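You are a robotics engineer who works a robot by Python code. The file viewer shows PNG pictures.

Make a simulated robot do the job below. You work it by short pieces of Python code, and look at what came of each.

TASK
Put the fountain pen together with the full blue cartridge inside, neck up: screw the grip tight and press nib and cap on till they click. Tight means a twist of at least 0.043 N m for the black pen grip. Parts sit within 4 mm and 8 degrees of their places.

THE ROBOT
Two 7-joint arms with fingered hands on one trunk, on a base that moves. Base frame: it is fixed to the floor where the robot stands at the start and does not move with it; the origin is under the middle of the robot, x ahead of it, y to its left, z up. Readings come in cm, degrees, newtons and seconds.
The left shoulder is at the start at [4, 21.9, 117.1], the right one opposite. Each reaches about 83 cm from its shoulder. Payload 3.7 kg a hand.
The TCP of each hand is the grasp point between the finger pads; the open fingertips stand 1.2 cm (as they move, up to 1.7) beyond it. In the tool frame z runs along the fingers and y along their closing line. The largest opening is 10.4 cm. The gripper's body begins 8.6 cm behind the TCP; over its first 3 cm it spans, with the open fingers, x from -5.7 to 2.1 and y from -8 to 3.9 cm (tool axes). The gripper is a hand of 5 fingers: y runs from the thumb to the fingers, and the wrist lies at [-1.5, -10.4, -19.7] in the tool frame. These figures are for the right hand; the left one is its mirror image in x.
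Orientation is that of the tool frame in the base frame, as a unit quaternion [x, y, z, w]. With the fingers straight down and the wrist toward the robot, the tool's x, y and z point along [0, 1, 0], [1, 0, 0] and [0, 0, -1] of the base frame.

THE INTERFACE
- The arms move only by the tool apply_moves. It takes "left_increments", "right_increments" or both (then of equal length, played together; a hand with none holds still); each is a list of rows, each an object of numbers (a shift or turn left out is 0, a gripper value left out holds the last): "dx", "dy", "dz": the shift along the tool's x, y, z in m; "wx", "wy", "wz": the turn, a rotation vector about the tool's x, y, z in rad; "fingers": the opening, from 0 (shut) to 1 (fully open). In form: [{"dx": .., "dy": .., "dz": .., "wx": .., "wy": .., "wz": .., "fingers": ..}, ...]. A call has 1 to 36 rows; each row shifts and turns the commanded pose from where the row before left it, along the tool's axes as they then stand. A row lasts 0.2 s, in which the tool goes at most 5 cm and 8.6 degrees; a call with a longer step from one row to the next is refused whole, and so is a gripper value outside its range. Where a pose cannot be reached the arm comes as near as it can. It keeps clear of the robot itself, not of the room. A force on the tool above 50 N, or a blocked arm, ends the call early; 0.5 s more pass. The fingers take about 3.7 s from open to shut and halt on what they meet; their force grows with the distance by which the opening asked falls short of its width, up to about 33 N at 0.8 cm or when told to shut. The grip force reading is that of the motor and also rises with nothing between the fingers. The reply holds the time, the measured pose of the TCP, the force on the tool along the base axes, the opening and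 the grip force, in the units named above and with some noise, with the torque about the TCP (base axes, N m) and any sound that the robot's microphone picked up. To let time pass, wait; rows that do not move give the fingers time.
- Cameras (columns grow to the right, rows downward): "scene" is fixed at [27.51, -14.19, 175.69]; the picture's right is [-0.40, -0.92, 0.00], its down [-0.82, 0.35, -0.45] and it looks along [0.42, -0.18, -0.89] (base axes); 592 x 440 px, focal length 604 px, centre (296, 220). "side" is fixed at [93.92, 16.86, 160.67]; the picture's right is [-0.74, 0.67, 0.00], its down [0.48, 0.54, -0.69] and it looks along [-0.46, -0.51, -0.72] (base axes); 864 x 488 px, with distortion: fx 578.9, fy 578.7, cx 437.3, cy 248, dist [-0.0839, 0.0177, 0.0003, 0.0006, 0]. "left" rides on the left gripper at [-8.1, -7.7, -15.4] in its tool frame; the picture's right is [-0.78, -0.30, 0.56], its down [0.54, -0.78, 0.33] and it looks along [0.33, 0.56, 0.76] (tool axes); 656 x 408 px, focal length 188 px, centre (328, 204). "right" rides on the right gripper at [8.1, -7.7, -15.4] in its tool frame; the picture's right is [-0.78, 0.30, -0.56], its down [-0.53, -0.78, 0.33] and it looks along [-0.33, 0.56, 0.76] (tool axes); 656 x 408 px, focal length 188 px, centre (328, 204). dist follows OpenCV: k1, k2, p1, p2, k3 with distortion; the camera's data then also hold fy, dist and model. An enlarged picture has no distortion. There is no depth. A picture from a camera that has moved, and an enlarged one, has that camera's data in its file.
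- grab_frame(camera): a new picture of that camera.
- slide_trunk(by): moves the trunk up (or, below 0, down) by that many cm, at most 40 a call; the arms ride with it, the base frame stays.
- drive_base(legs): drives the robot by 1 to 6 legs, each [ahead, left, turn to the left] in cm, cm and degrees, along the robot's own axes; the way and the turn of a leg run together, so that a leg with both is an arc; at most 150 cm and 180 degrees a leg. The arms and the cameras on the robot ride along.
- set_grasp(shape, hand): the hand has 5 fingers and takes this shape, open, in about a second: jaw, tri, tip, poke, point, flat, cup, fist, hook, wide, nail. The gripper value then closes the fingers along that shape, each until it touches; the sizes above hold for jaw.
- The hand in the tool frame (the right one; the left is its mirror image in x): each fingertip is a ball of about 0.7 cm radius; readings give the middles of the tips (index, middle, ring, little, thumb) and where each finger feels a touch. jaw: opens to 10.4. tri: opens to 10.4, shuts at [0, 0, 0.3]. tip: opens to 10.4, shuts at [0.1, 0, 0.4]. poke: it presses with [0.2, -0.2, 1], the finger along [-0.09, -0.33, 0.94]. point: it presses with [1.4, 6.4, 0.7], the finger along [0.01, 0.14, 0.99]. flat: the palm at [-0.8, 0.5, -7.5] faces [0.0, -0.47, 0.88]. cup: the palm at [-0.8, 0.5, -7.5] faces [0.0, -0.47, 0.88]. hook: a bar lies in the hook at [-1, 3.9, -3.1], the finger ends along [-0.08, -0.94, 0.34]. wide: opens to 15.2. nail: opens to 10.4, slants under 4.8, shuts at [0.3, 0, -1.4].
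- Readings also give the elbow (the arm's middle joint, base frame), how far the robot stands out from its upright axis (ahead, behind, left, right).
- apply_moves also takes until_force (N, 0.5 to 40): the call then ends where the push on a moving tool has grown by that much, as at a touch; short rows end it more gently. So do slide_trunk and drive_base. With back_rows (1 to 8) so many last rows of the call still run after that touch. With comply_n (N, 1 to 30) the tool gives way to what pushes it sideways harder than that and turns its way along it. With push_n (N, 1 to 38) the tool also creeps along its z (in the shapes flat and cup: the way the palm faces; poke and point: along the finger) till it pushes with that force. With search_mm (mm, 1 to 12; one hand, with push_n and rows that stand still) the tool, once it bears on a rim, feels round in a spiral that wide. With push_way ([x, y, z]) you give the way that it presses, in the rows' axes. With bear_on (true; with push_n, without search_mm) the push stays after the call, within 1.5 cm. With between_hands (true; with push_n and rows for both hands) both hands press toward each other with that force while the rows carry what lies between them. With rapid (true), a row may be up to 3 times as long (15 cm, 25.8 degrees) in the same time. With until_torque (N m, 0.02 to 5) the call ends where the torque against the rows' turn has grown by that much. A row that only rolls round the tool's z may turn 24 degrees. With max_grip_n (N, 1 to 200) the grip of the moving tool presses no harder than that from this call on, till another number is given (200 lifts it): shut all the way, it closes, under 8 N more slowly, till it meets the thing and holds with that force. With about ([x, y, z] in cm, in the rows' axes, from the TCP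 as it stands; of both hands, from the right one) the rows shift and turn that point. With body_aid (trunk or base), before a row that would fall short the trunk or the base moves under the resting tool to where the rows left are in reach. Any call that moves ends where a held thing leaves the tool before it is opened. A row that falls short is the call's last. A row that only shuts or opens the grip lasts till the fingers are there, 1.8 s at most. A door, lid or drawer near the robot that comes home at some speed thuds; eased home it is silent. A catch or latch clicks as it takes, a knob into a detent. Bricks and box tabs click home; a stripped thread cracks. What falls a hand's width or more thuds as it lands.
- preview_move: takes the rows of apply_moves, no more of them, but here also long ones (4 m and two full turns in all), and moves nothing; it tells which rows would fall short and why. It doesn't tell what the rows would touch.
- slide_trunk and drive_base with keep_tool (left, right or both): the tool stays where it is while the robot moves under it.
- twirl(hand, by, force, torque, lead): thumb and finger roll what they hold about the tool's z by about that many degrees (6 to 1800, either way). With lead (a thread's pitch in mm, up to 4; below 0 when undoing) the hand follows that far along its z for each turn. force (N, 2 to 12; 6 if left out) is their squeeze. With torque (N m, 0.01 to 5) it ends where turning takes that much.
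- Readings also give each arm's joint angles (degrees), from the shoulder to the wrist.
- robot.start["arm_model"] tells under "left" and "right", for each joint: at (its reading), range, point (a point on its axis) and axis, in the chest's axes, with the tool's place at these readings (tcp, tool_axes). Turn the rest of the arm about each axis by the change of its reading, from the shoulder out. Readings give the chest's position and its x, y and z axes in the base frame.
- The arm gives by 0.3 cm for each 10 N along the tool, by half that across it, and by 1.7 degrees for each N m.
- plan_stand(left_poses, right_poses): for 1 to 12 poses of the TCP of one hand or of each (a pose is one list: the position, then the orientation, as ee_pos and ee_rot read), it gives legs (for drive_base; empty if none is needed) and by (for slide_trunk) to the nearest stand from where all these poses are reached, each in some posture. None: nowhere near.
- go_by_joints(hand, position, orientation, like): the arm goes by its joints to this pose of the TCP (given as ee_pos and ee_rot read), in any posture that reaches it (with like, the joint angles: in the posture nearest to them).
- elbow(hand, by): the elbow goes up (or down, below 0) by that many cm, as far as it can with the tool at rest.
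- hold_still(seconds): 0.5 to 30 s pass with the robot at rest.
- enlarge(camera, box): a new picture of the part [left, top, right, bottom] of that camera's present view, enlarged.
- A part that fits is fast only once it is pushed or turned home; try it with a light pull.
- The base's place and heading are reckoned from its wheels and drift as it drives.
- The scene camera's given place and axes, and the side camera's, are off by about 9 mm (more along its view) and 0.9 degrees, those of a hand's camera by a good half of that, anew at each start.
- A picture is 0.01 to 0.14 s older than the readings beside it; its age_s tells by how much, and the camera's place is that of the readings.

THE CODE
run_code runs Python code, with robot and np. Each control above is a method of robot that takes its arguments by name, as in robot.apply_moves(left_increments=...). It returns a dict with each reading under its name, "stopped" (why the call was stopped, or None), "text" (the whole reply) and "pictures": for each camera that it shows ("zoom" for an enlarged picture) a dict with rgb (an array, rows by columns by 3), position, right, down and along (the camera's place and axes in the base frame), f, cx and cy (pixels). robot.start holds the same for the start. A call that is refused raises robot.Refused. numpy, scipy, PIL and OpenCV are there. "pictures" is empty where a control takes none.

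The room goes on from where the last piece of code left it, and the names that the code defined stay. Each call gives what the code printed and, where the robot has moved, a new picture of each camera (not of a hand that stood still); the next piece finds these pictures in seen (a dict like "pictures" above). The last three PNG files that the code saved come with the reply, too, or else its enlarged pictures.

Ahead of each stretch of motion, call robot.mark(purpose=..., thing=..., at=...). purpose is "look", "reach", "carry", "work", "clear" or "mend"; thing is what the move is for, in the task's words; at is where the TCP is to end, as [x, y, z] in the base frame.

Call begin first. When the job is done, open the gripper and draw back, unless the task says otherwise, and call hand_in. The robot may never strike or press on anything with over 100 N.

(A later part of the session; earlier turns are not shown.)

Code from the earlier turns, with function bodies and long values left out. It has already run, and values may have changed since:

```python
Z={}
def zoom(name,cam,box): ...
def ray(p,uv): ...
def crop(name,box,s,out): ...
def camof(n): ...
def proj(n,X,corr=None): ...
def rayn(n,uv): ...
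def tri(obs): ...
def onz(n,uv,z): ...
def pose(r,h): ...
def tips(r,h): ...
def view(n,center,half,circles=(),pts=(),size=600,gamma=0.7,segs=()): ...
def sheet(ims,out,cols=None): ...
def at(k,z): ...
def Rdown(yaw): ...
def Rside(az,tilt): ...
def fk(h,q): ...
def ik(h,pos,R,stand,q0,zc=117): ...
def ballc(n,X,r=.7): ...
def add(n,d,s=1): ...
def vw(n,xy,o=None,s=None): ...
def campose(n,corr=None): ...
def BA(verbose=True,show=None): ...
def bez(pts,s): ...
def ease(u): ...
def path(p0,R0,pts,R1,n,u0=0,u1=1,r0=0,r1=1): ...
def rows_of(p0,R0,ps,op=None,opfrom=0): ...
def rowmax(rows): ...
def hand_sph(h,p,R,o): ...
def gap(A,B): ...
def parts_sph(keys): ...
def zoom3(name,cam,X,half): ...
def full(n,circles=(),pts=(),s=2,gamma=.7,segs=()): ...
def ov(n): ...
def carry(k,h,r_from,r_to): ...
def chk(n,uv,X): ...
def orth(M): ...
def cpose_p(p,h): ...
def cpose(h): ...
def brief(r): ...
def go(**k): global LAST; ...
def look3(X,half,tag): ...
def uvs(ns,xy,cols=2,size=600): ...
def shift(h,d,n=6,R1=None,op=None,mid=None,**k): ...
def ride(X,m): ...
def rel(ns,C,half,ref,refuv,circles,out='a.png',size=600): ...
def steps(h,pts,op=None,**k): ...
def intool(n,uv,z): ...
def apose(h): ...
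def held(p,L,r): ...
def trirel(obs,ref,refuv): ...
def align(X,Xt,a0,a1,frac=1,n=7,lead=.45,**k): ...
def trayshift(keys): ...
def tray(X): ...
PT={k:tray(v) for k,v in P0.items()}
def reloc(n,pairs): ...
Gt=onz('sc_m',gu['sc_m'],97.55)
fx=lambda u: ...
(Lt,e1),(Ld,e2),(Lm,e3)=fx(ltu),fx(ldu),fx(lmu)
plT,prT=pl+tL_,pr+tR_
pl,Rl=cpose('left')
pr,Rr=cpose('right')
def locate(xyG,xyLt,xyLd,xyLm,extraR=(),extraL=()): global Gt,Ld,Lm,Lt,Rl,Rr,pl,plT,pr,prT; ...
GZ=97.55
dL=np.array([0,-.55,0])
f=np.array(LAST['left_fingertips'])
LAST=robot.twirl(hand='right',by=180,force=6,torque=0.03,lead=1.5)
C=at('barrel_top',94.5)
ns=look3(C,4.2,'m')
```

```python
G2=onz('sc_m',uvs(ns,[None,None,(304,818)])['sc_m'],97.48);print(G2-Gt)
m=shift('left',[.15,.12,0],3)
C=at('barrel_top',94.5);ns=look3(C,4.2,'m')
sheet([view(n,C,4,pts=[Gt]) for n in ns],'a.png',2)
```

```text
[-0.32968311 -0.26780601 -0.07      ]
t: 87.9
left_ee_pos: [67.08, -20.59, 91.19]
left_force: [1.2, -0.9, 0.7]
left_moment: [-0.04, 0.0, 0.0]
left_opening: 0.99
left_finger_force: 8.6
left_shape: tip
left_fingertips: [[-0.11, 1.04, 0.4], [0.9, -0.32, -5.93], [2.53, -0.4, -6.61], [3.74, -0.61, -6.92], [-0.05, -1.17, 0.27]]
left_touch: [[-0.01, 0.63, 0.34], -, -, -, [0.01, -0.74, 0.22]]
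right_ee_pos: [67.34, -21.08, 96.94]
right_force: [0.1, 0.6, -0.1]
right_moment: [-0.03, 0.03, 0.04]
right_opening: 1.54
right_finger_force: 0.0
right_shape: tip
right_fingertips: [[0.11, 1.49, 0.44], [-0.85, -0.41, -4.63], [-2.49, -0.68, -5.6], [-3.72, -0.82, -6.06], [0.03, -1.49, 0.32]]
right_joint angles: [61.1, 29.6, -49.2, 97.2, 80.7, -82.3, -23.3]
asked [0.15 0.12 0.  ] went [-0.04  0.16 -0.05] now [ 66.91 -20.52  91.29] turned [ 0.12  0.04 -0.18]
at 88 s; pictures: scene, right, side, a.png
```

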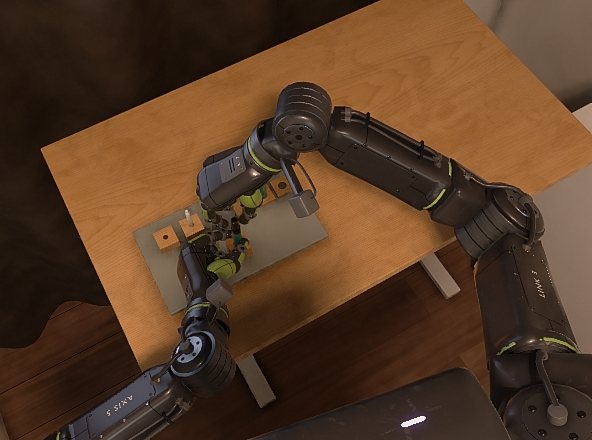

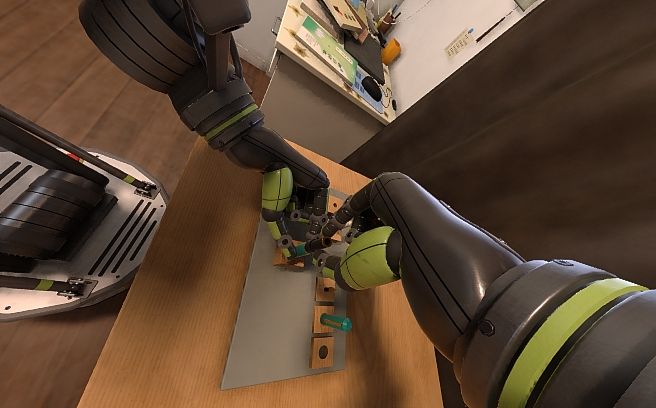

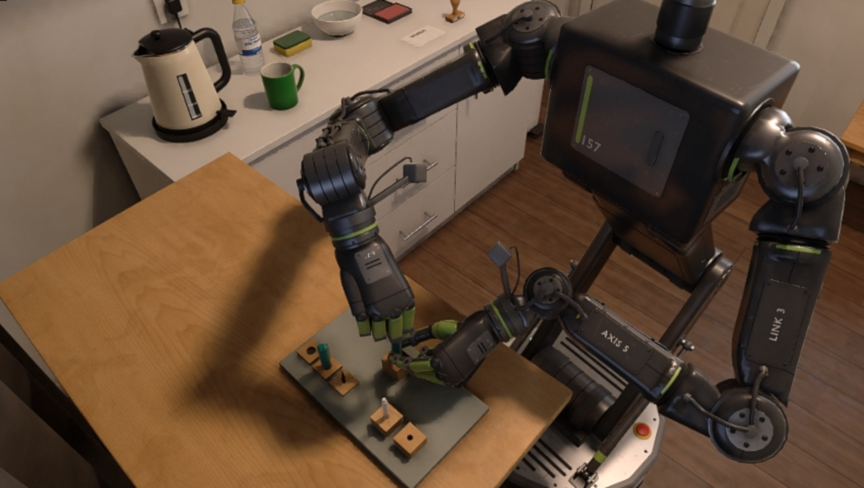

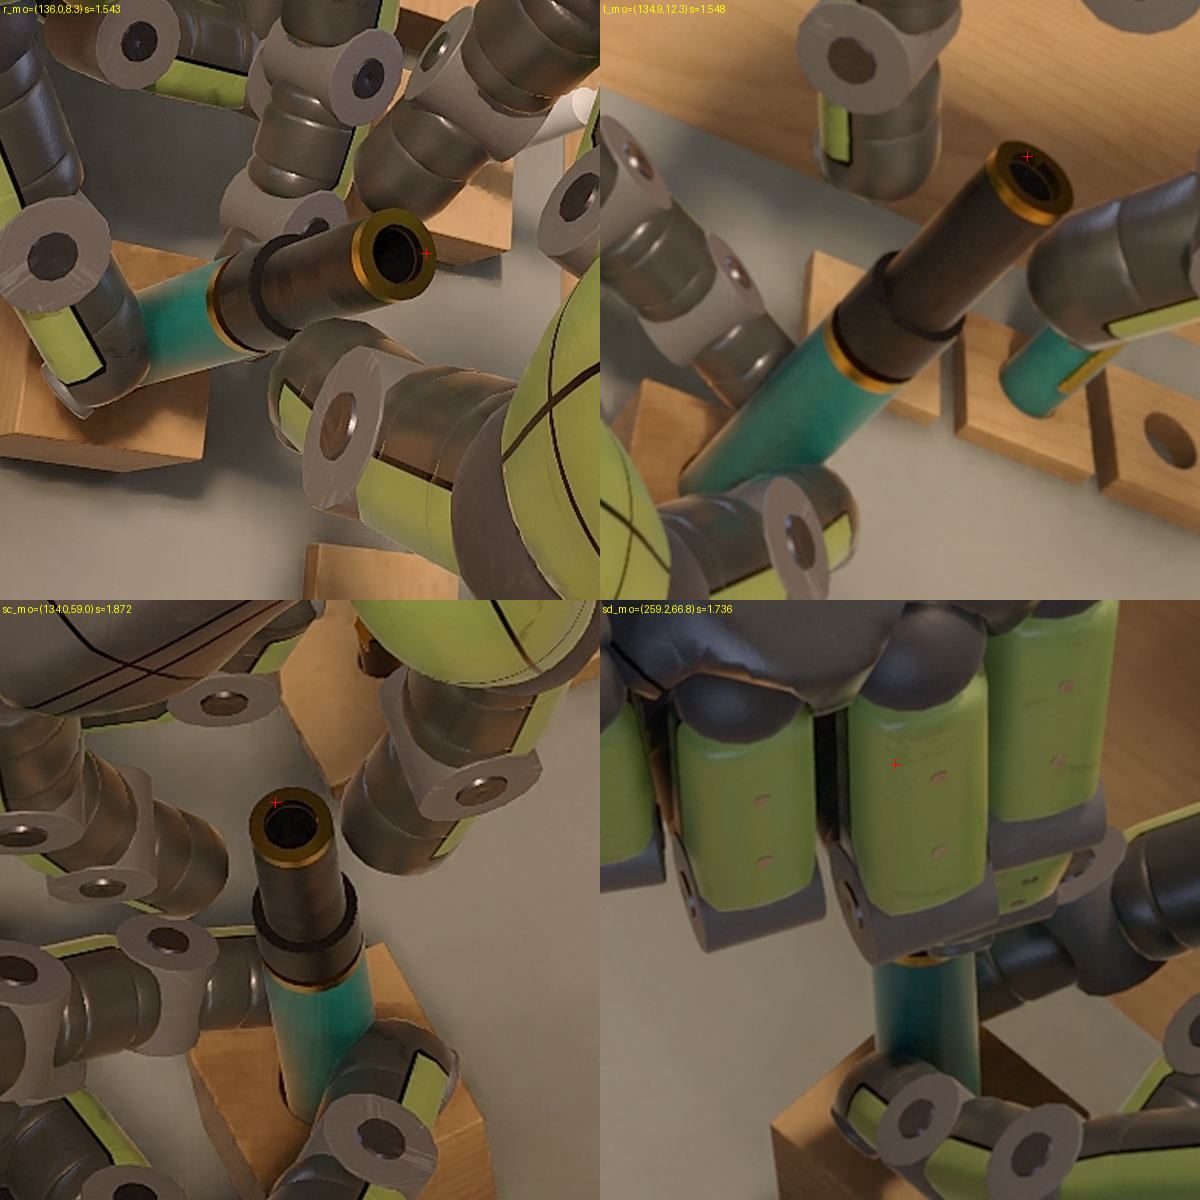

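```python
G2=onz('sc_m',uvs(ns,[None,None,(291,821)])['sc_m'],97.48);print(G2-Gt,intool('r_m',uvs(ns,[(399,254)])['r_m'],-.5))
m=shift('right',[-.27,0,-.05],3)
C=at('barrel_top',94.5);ns=look3(C,4.2,'m');p,R=cpose('right')
sheet([view(n,C,4,pts=[G2 if n[0]!='r' else p+R.apply([-.02,-.05,-.55])]) for n in ns],'a.png',2)
```

```text
[-0.30266526 -0.09841201 -0.07      ] [ 0.25080019 -0.07214917 -0.5       ]
t: 88.6
left_ee_pos: [67.1, -20.57, 91.19]
left_force: [-0.3, 0.3, -0.1]
left_moment: [0.01, -0.01, 0.0]
left_opening: 0.99
left_finger_force: 7.7
left_shape: tip
left_fingertips: [[-0.11, 1.0, 0.43], [0.9, -0.32, -5.93], [2.53, -0.4, -6.61], [3.74, -0.61, -6.92], [-0.05, -1.17, 0.27]]
left_touch: [[-0.2, 0.58, 0.43], -, -, -, [-0.03, -0.75, 0.33]]
right_ee_pos: [67.13, -20.92, 96.89]
right_force: [-0.6, 0.1, -0.2]
right_moment: [0.0, 0.01, 0.03]
right_opening: 1.54
right_finger_force: 0.1
right_shape: tip
right_fingertips: [[0.11, 1.49, 0.44], [-0.85, -0.41, -4.63], [-2.49, -0.68, -5.6], [-3.72, -0.82, -6.06], [0.03, -1.49, 0.32]]
right_joint angles: [60.9, 29.8, -49.1, 97.9, 80.6, -82.3, -22.8]
right joints allow a turn about the tool's z of: [200.0, -150.0]
asked [-0.27  0.   -0.05] went [-0.22  0.03  0.07] now [ 67.14 -20.91  96.93] turned [ 0.   -0.05  0.03]
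at 89 s; pictures: scene, side, a.png
```

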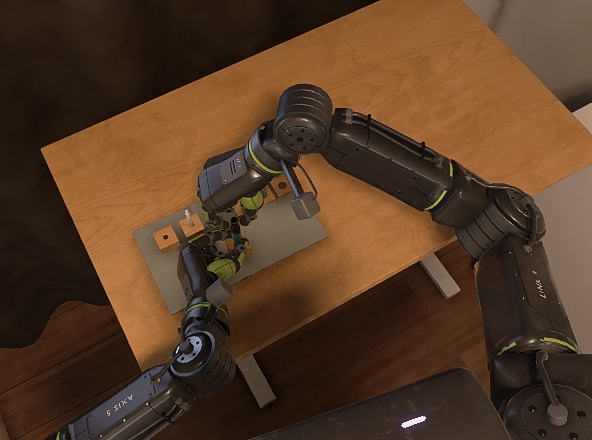

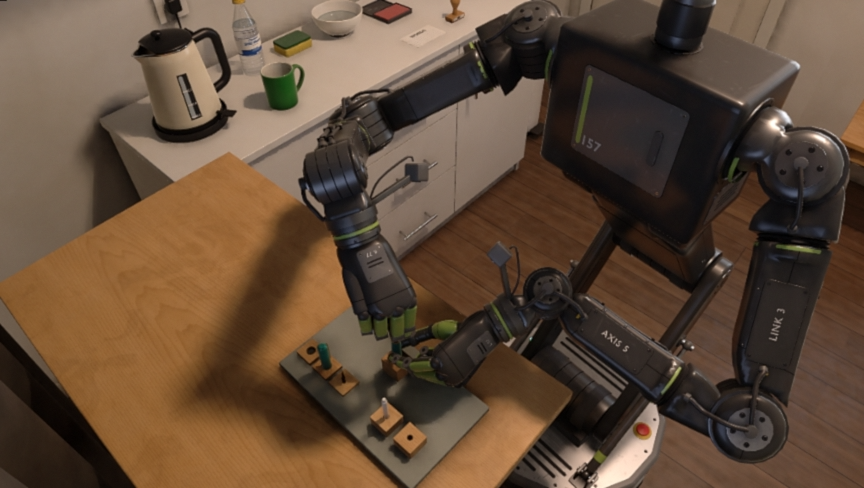

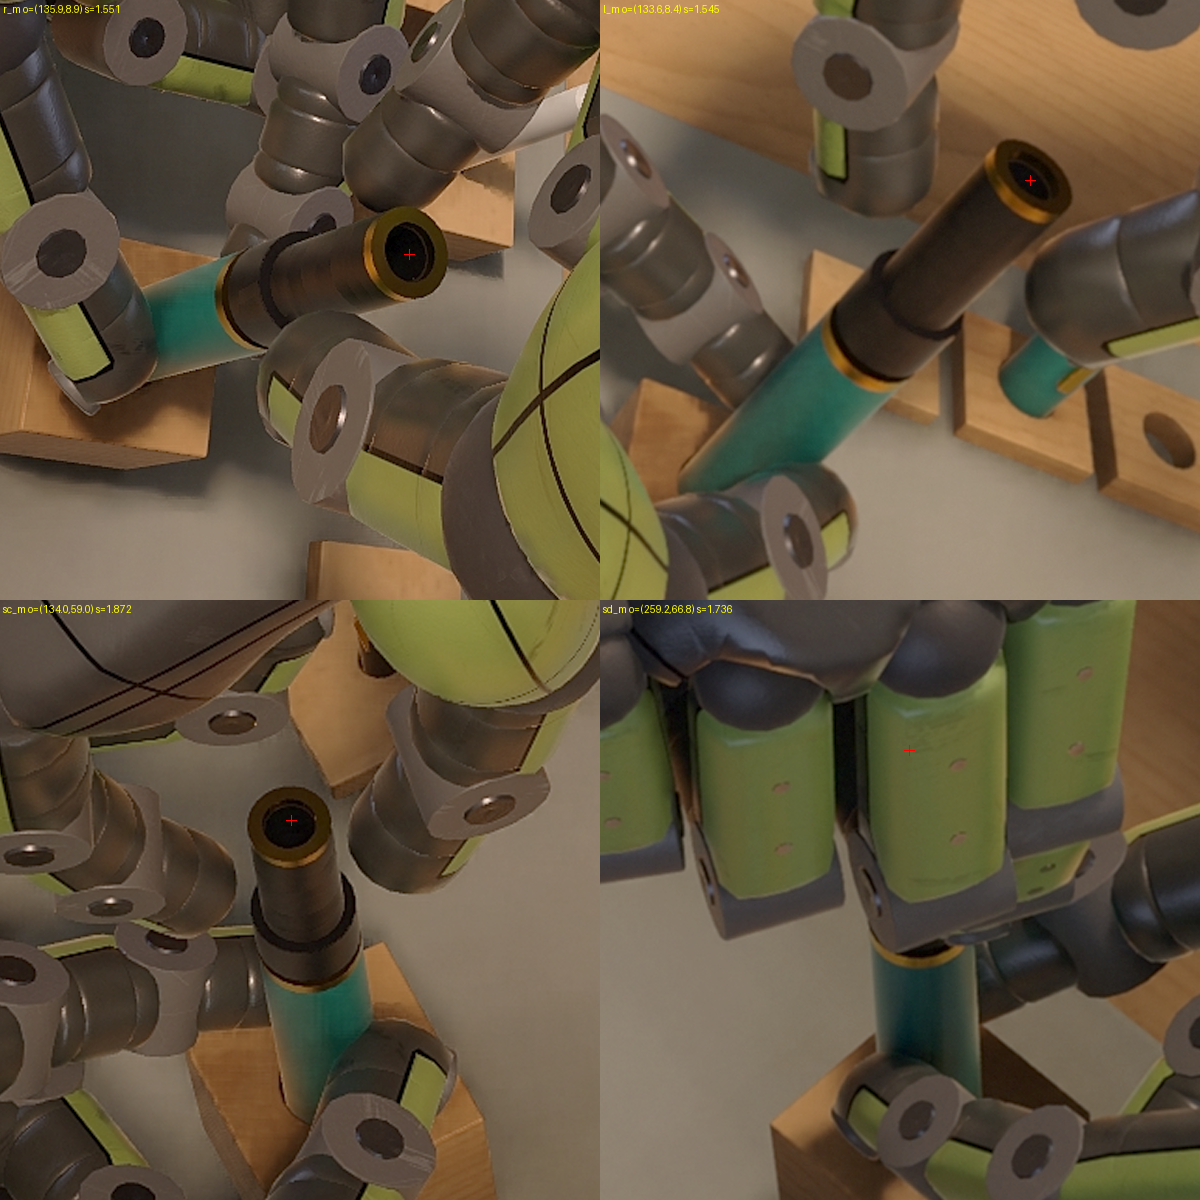

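```python
def after_twirl():
    global ns
    C=at('barrel_top',94.5);ns=look3(C,4.2,'m');p,R=cpose('right')
    zoom3('l_n','left',[67.15,-20.95,93.9],1.5)
    sheet([view(n,C,4,pts=[G2 if n[0]!='r' else p+R.apply([-.02,-.05,-.55])]) for n in ns[:3]]+[view('l_n',[67.15,-20.95,93.9],1.3)],'a.png',2)
LAST=robot.twirl(hand='right',by=300,force=6,torque=0.03,lead=1.5);brief(LAST)
after_twirl()
```

```text
t: 103.5
left_ee_pos: [67.13, -20.56, 91.19]
left_force: [0.1, 0.4, 0.8]
left_mean force: [-0.16, -0.1, -0.14]
left_moment: [0.02, 0.0, 0.02]
left_opening: 0.99
left_finger_force: 8.3
left_shape: tip
left_fingertips: [[-0.08, 1.13, 0.44], [0.9, -0.32, -5.93], [2.53, -0.4, -6.61], [3.74, -0.61, -6.92], [-0.05, -1.17, 0.27]]
left_touch: [[-0.12, 0.64, 0.38], -, -, -, [-0.07, -0.66, 0.25]]
right_ee_pos: [67.12, -20.86, 96.76]
right_force: [0.8, -0.2, -0.5]
right_mean force: [0.07, -0.05, -0.06]
right_moment: [0.0, 0.05, -0.02]
right_opening: 1.48
right_finger_force: 0.1
right_shape: tip
right_fingertips: [[0.47, 1.33, 0.33], [-0.71, -0.22, -5.1], [-2.47, -0.63, -5.8], [-3.67, -0.68, -6.49], [-0.38, -1.52, 0.34]]
right_joint angles: [60.8, 29.8, -49.2, 97.8, 80.5, -82.2, -22.9]
fingers rolled: 297.0
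strokes: 6
at 104 s; pictures: scene, side, a.png
```

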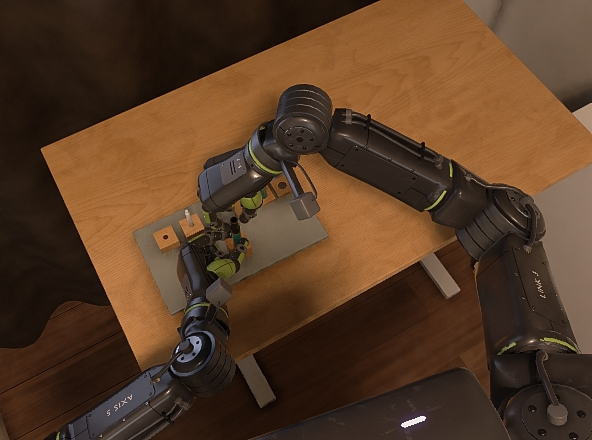

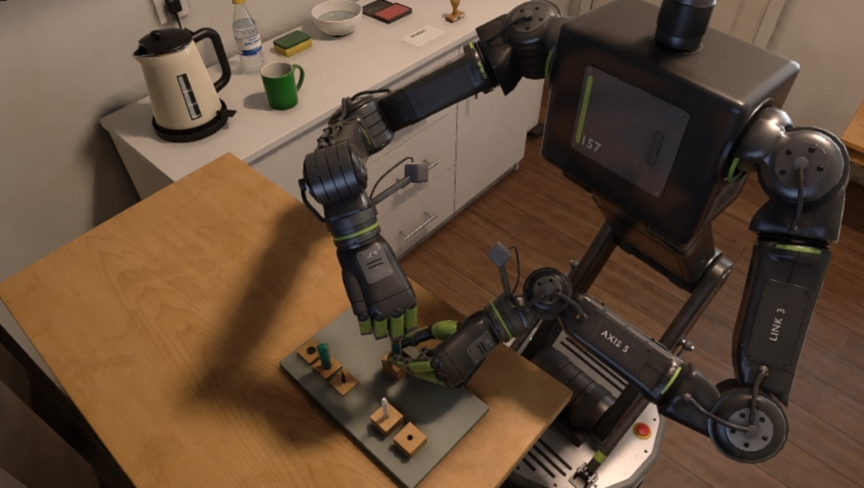

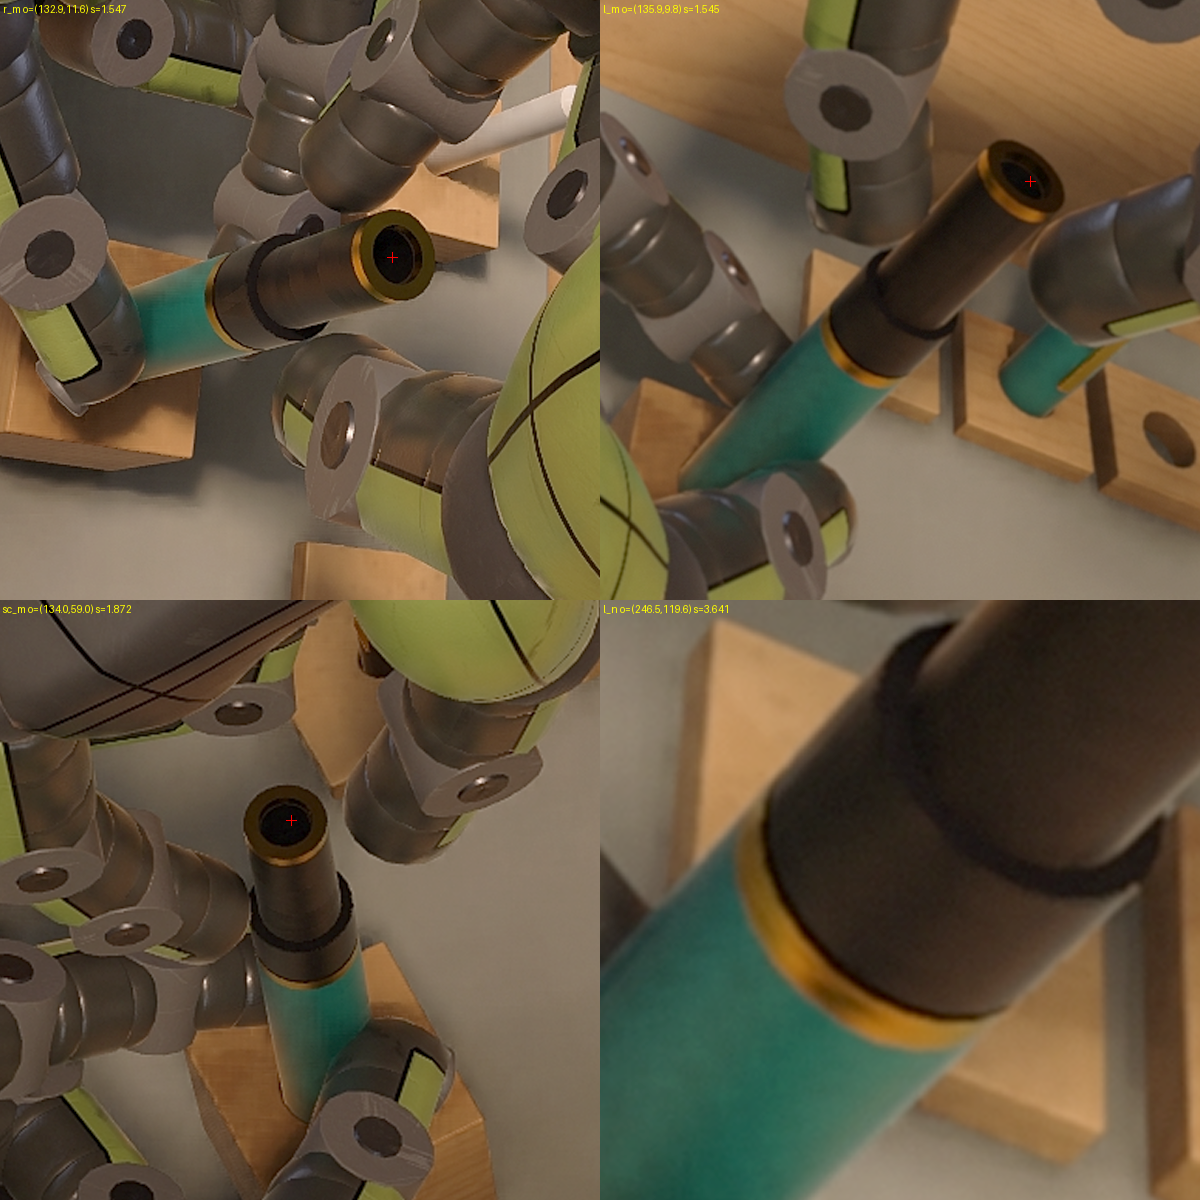

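```python
LAST=robot.twirl(hand='right',by=240,force=7,torque=0.035,lead=1.2);brief(LAST)
after_twirl()
```

```text
t: 118.4
left_ee_pos: [67.13, -20.57, 91.19]
left_force: [0.1, -0.6, 0.4]
left_mean force: [0.12, 0.0, -0.11]
left_moment: [0.01, 0.03, 0.01]
left_opening: 0.98
left_finger_force: 8.3
left_shape: tip
left_fingertips: [[-0.08, 1.13, 0.44], [0.9, -0.32, -5.93], [2.53, -0.4, -6.61], [3.74, -0.61, -6.92], [-0.05, -1.17, 0.27]]
left_touch: [[-0.1, 0.63, 0.38], -, -, -, [-0.04, -0.62, 0.26]]
right_ee_pos: [67.08, -21.09, 96.64]
right_force: [-1.0, -1.0, 0.4]
right_mean force: [-0.02, 0.27, 0.16]
right_moment: [0.02, 0.01, -0.01]
right_opening: 1.35
right_finger_force: 0.1
right_shape: tip
right_fingertips: [[0.68, 1.4, 0.36], [-0.75, -0.33, -5.1], [-2.55, -0.71, -5.92], [-3.67, -0.68, -6.49], [-0.45, -1.41, 0.27]]
right_joint angles: [60.7, 29.8, -49.2, 97.8, 80.5, -82.1, -23.0]
fingers rolled: 247.0
strokes: 6
at 118 s; pictures: scene, side, a.png
```

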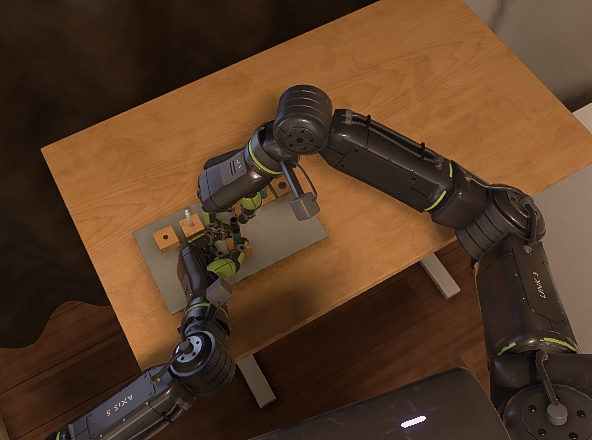

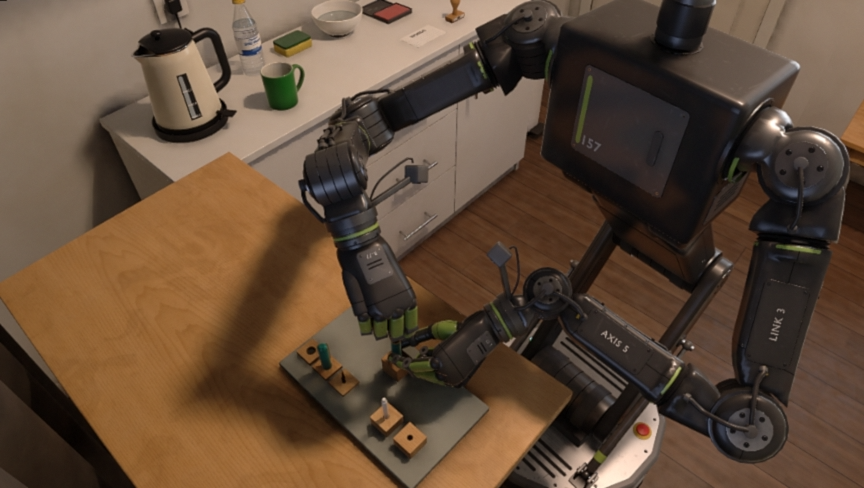

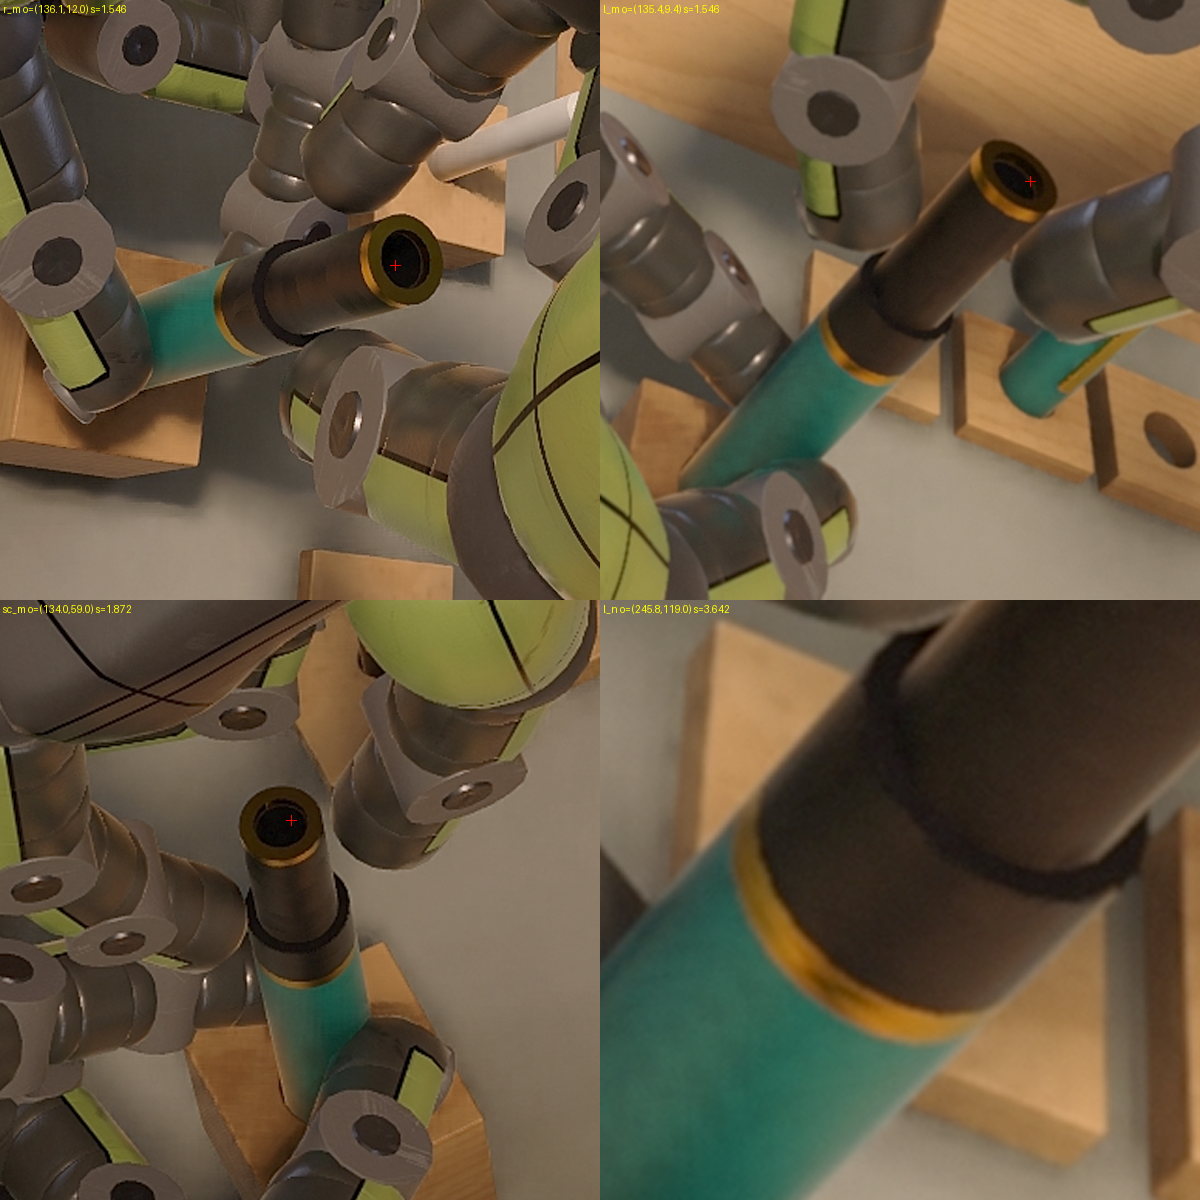

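```python
print(intool('r_m',uvs(ns,[(405,259)])['r_m'],-.65))
Z['r_preT']=Z['r_m'];Z['l_preT']=Z['l_n']
go(right_increments=[{'fingers':0}],max_grip_n=11)
f=np.array(LAST['right_fingertips']);assert LAST['right_opening']>.35 and abs(f[0][0]+f[4][0])<.7
go(right_increments=[{'wz':float(np.radians(a))} for a in [1.5,2.5]+[3]*13],until_torque=0.055)
after_twirl()
```

```text
[-0.0589873   0.03749154 -0.65      ]
t: 119.5
left_ee_pos: [67.12, -20.55, 91.21]
left_force: [0.2, 0.4, 0.0]
left_mean force: [0.29, 0.54, 0.07]
left_moment: [-0.01, -0.01, 0.04]
left_opening: 0.98
left_finger_force: 7.7
left_shape: tip
left_fingertips: [[-0.08, 1.13, 0.44], [0.9, -0.32, -5.93], [2.53, -0.4, -6.61], [3.74, -0.61, -6.92], [-0.05, -1.17, 0.27]]
left_touch: [[-0.11, 0.61, 0.41], -, -, -, [0.03, -0.68, 0.28]]
right_ee_pos: [67.09, -21.09, 96.63]
right_force: [0.4, 0.1, 0.3]
right_mean force: [-0.15, -0.02, -0.1]
right_moment: [-0.01, -0.02, -0.01]
right_opening: 0.57
right_finger_force: 10.6
right_shape: tip
right_fingertips: [[0.07, 1.16, 0.42], [-0.86, -0.4, -5.04], [-2.55, -0.68, -5.99], [-3.64, -0.78, -6.51], [0.07, -0.84, 0.31]]
right_touch: [[0.01, 0.69, 0.45], -, -, -, [-0.03, -0.4, 0.31]]
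right_joint angles: [60.6, 29.8, -49.2, 97.8, 80.5, -82.0, -23.0]
right joints allow a turn about the tool's z of: [200.0, -150.0]
t: 123.6
left_ee_pos: [67.2, -20.67, 91.04]
left_force: [0.8, -2.0, -0.1]
left_moment: [-0.02, 0.01, 0.01]
left_opening: 0.98
left_finger_force: 8.3
left_shape: tip
left_fingertips: [[-0.08, 1.13, 0.44], [0.9, -0.32, -5.93], [2.53, -0.4, -6.61], [3.74, -0.61, -6.92], [-0.05, -1.17, 0.27]]
left_touch: [[-0.12, 0.59, 0.35], -, -, -, [-0.07, -0.7, 0.3]]
right_ee_pos: [67.07, -20.97, 96.46]
right_force: [-1.3, 1.9, 0.0]
right_moment: [0.04, 0.02, 0.02]
right_opening: 0.57
right_finger_force: 4.9
right_shape: tip
right_fingertips: [[0.04, 1.05, 0.4], [-0.95, -0.36, -5.59], [-2.53, -0.47, -6.35], [-3.74, -0.62, -6.98], [0.24, -0.8, 0.33]]
right_touch: [[-0.11, 0.61, 0.4], -, -, -, [0.02, -0.32, 0.33]]
right_joint angles: [57.6, 30.3, -51.3, 113.7, 50.6, -86.3, 29.1]
right joints allow a turn about the tool's z of: [140.0, -190.0]
at 124 s; pictures: scene, right, side, a.png
```

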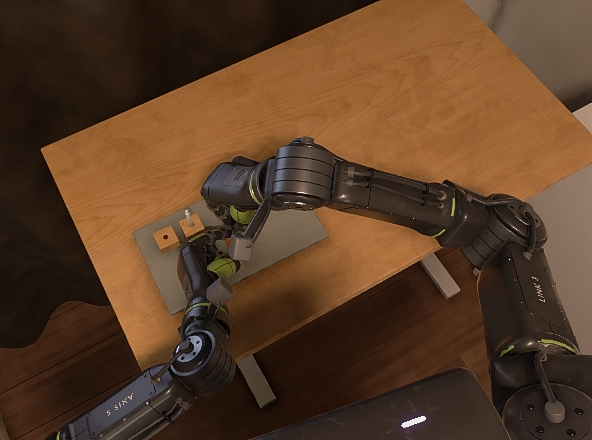

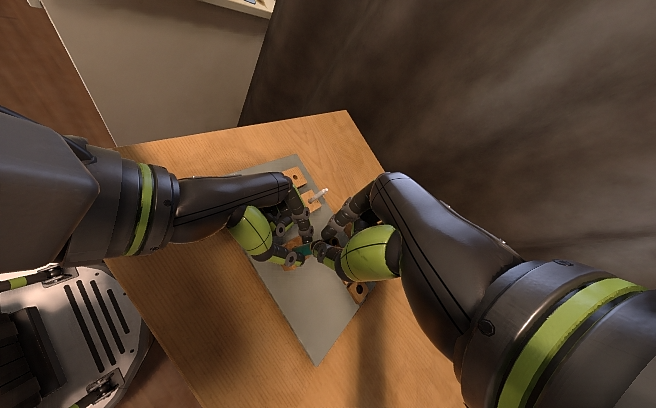

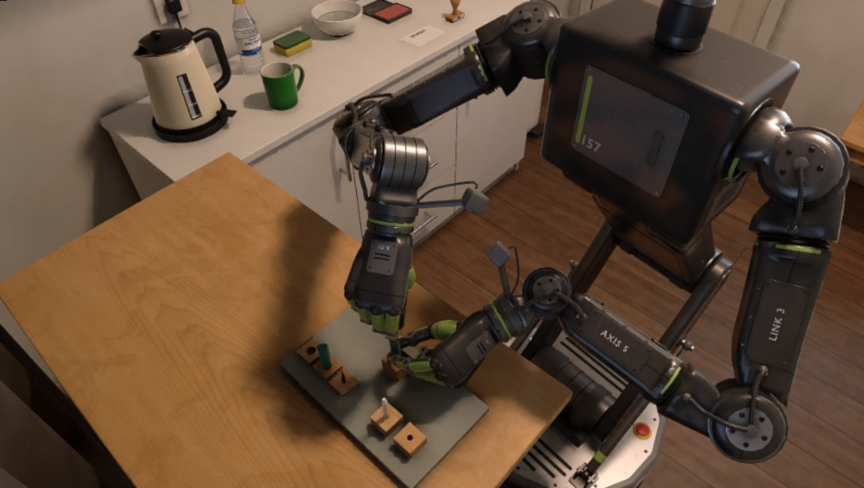

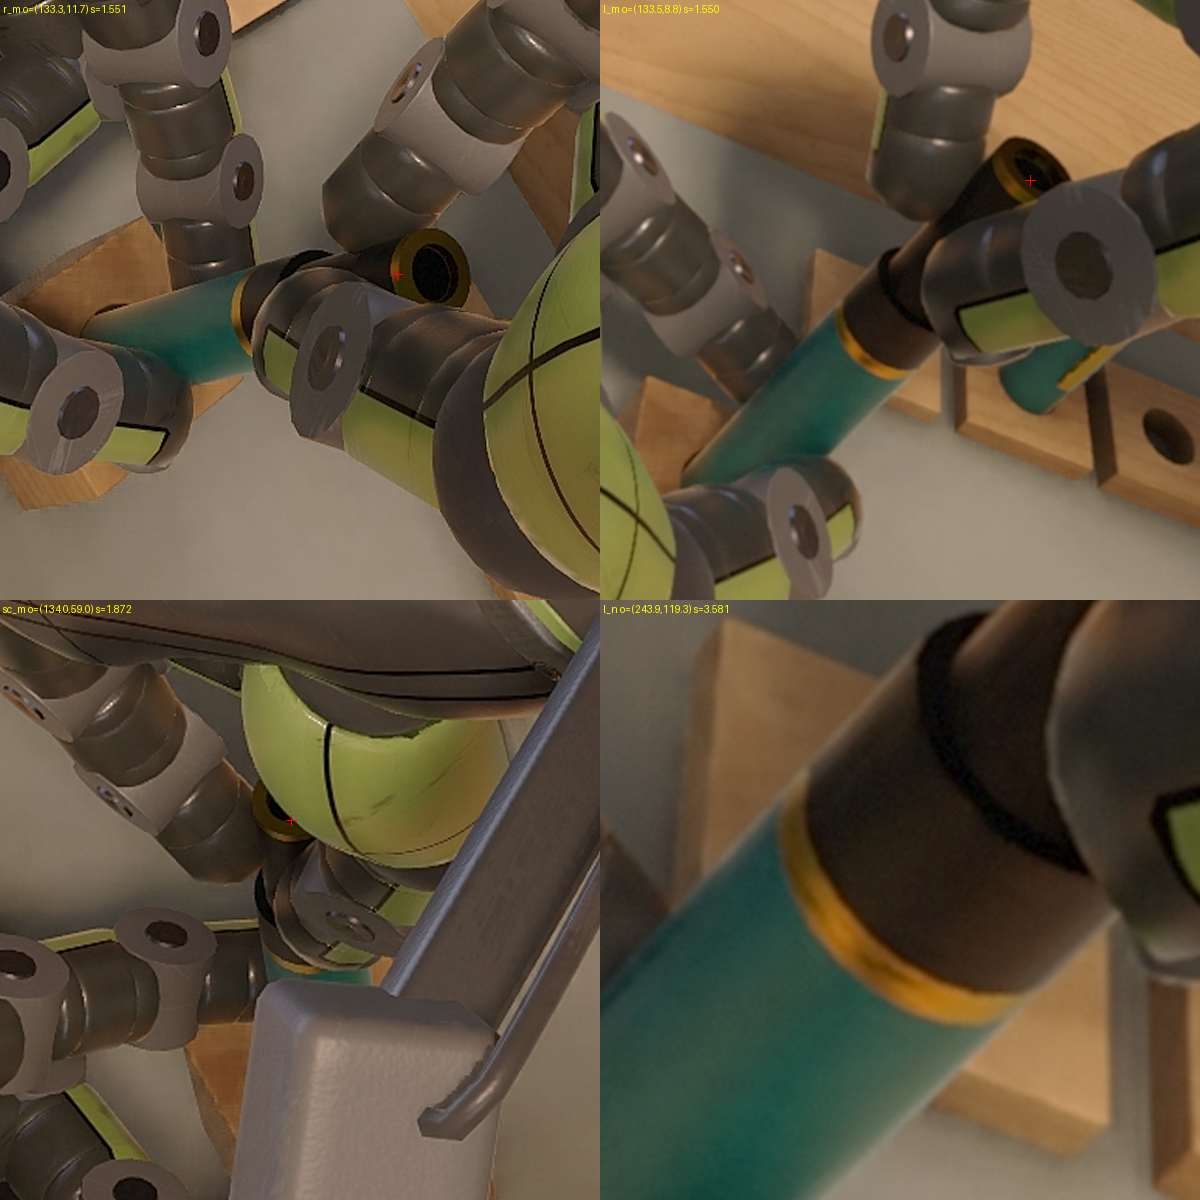

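```python
def moments(n=6):
    global LAST
    L=[]
    for i in range(n):
        LAST=robot.hold_still(seconds=.5);L.append(LAST['right_moment']+LAST['left_moment']+[LAST['right_finger_force'],LAST['left_finger_force']] if isinstance(LAST['right_moment'],list) else np.r_[LAST['right_moment'],LAST['left_moment'],LAST['right_finger_force'],LAST['left_finger_force']])
    L=np.array(L);print(L,'\nmean',L.mean(0).round(3));return L
moments(5);print(LAST['text'])
zoom3('r_n','right',[67.1,-20.9,96.3],2)
sheet([view('r_n',[67.1,-20.9,96.3],2,gamma=.45),view('r_preT',[67.1,-20.9,96.3],2,gamma=.45),view('l_n',[67.15,-20.95,93.9],1.3,gamma=.5),view('l_preT',[67.15,-20.95,93.9],1.3,gamma=.5)],'a.png',2)
```

```text
[[ 1.0e-02 -1.0e-02  1.0e-02 -1.0e-02 -1.0e-02 -3.0e-02  4.8e+00  8.3e+00]
 [ 3.0e-02  1.0e-02  3.0e-02  4.0e-02 -2.0e-02 -3.0e-02  5.0e+00  8.4e+00]
 [ 0.0e+00  0.0e+00 -1.0e-02  2.0e-02  2.0e-02  0.0e+00  4.8e+00  8.1e+00]
 [ 1.0e-02  2.0e-02  0.0e+00 -1.0e-02 -2.0e-02 -1.0e-02  6.9e+00  8.5e+00]
 [ 3.0e-02  2.0e-02 -2.0e-02 -1.0e-02 -3.0e-02  0.0e+00  1.1e+01  8.4e+00]] 
mean [ 1.60e-02  8.00e-03  2.00e-03  6.00e-03 -1.20e-02 -1.40e-02  6.50e+00
  8.34e+00]
t: 126.2
left_ee_pos: [67.23, -20.66, 91.04]
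left_ee_rot: [0.427, 0.738, -0.261, 0.453]
left_force: [2.1, -2.5, -0.6]
left_mean force: [1.85, -2.25, 0.38]
left_moment: [-0.01, -0.03, 0.0]
left_opening: 0.98
left_finger_force: 8.4
left_shape: tip
left_fingertips: [[-0.08, 1.13, 0.44], [0.9, -0.32, -5.93], [2.53, -0.4, -6.61], [3.74, -0.61, -6.92], [-0.04, -1.23, 0.3]]
left_touch: [[-0.1, 0.63, 0.45], -, -, -, [-0.11, -0.68, 0.33]]
left_joint angles: [38.4, 24.6, -73.1, 116.6, -16.7, -67.7, 139.9]
left_elbow: [42.54, 18.14, 94.12]
right_ee_pos: [67.12, -20.89, 96.66]
right_ee_rot: [0.461, 0.887, 0.001, 0.001]
right_force: [-1.3, 2.8, -0.5]
right_mean force: [-1.14, 2.86, -0.12]
right_moment: [0.03, 0.02, -0.02]
right_opening: 0.51
right_finger_force: 11.0
right_shape: tip
right_fingertips: [[0.1, 0.87, 0.39], [-0.95, -0.31, -5.83], [-2.57, -0.39, -6.48], [-3.64, -0.49, -7.0], [0.12, -0.72, 0.27]]
right_touch: [[-0.21, 0.53, 0.4], -, -, -, [-0.22, -0.2, 0.29]]
right_joint angles: [57.6, 30.3, -51.3, 113.7, 50.6, -86.3, 29.1]
right_elbow: [47.62, -51.51, 102.9]
trunk travel left (down, up): [-40.8, 6.3]
robot x, y, heading: [19.29, -14.85, -0.1]
stands out: [53.1, 33.8, 40.0, 44.0]
chest position: [19.7, -15.07, 116.98]
chest axes: [[1.0, -0.0051, -0.0023], [0.0051, 1.0, 0.0002], [0.0023, -0.0002, 1.0]]
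at 126 s; pictures: scene, side, a.png
```

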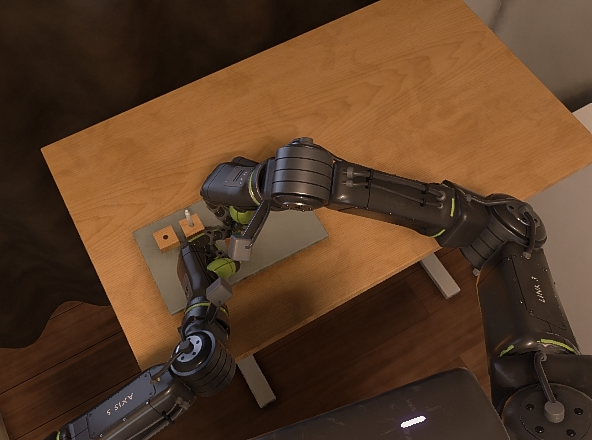

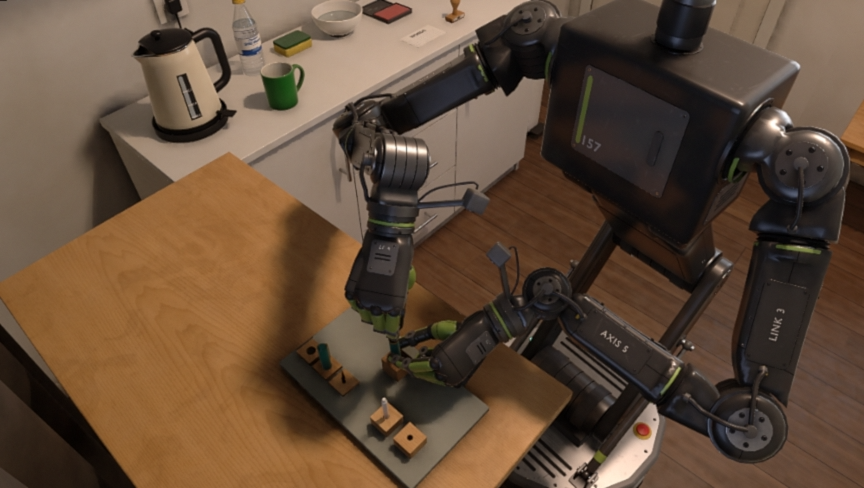

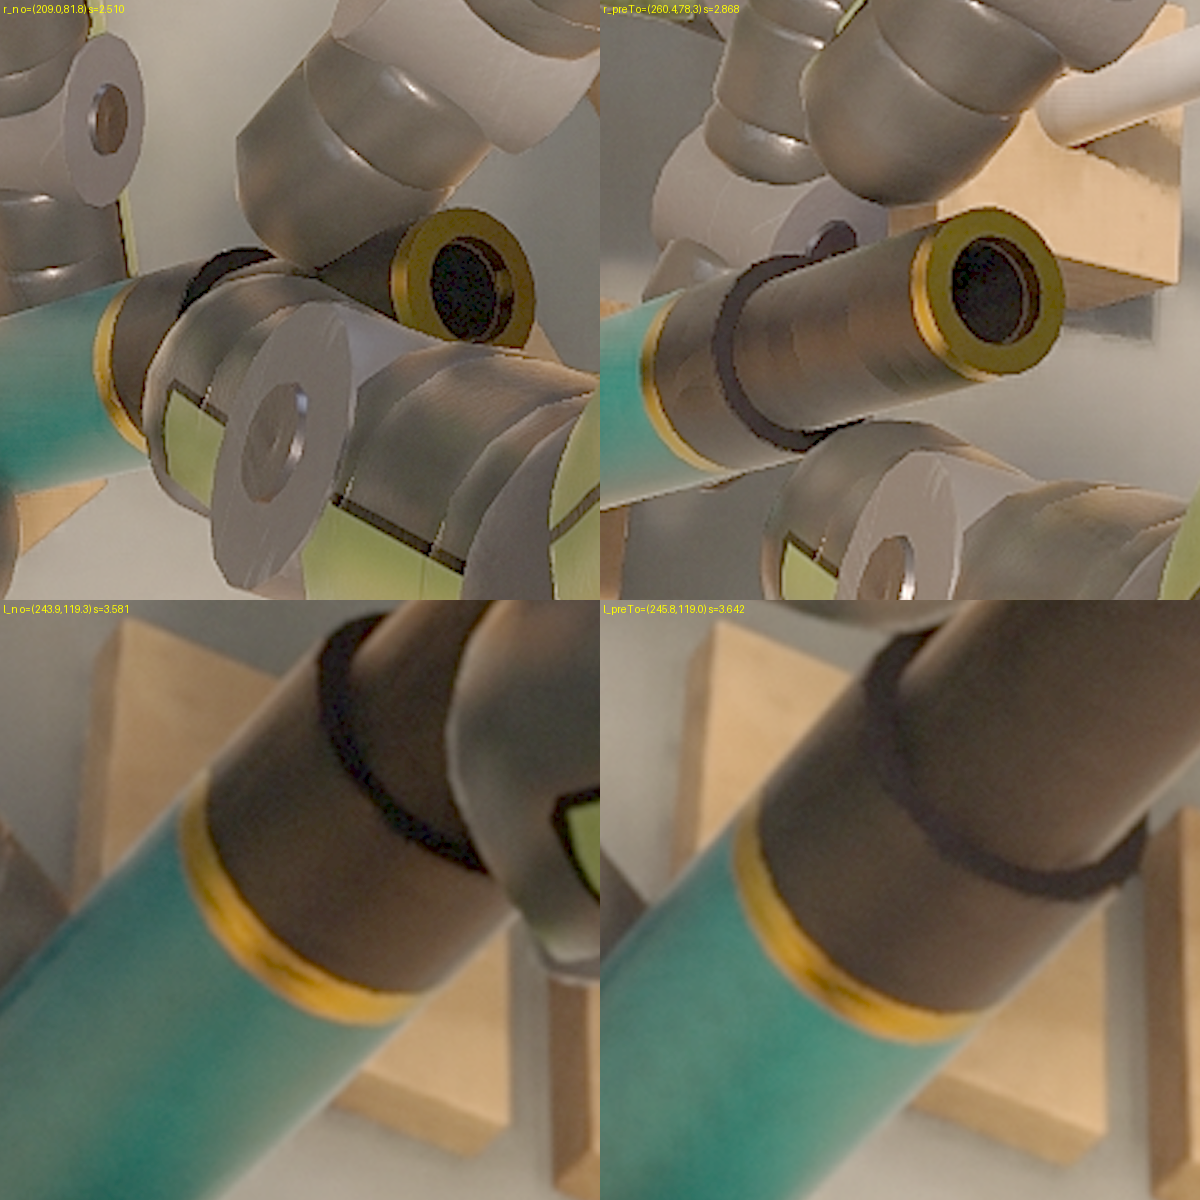

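```python
robot.mark(purpose='work',thing='black pen grip',at=[67.1,-20.9,96.8])
LAST=robot.set_grasp(shape='tri',hand='right');brief(LAST)
C=at('barrel_top',95.5);ns=look3(C,8,'m')
sheet([view(n,C,7.5) for n in ns],'a.png',2)
```

```text
t: 127.1
left_ee_pos: [67.15, -20.64, 91.07]
left_force: [-0.1, -0.1, -1.0]
left_moment: [-0.03, -0.01, 0.0]
left_opening: 0.98
left_finger_force: 8.1
left_shape: tip
left_fingertips: [[-0.08, 1.13, 0.44], [0.9, -0.32, -5.93], [2.53, -0.4, -6.61], [3.74, -0.61, -6.92], [-0.04, -1.23, 0.3]]
left_touch: [[-0.03, 0.64, 0.44], -, -, -, [-0.13, -0.75, 0.3]]
right_ee_pos: [67.04, -21.05, 96.56]
right_force: [-0.2, -0.2, -0.6]
right_moment: [-0.03, -0.03, 0.01]
right_opening: 9.51
right_finger_force: 0.1
right_shape: tri
right_fingertips: [[0.8, 5.3, 0.5], [-0.89, 5.21, 0.37], [-2.51, -0.76, -5.68], [-3.57, -0.84, -6.39], [-0.05, -5.57, 0.33]]
right_joint angles: [57.7, 30.3, -51.3, 113.6, 50.6, -86.3, 29.0]
at 127 s; pictures: scene, right, side, a.png
```

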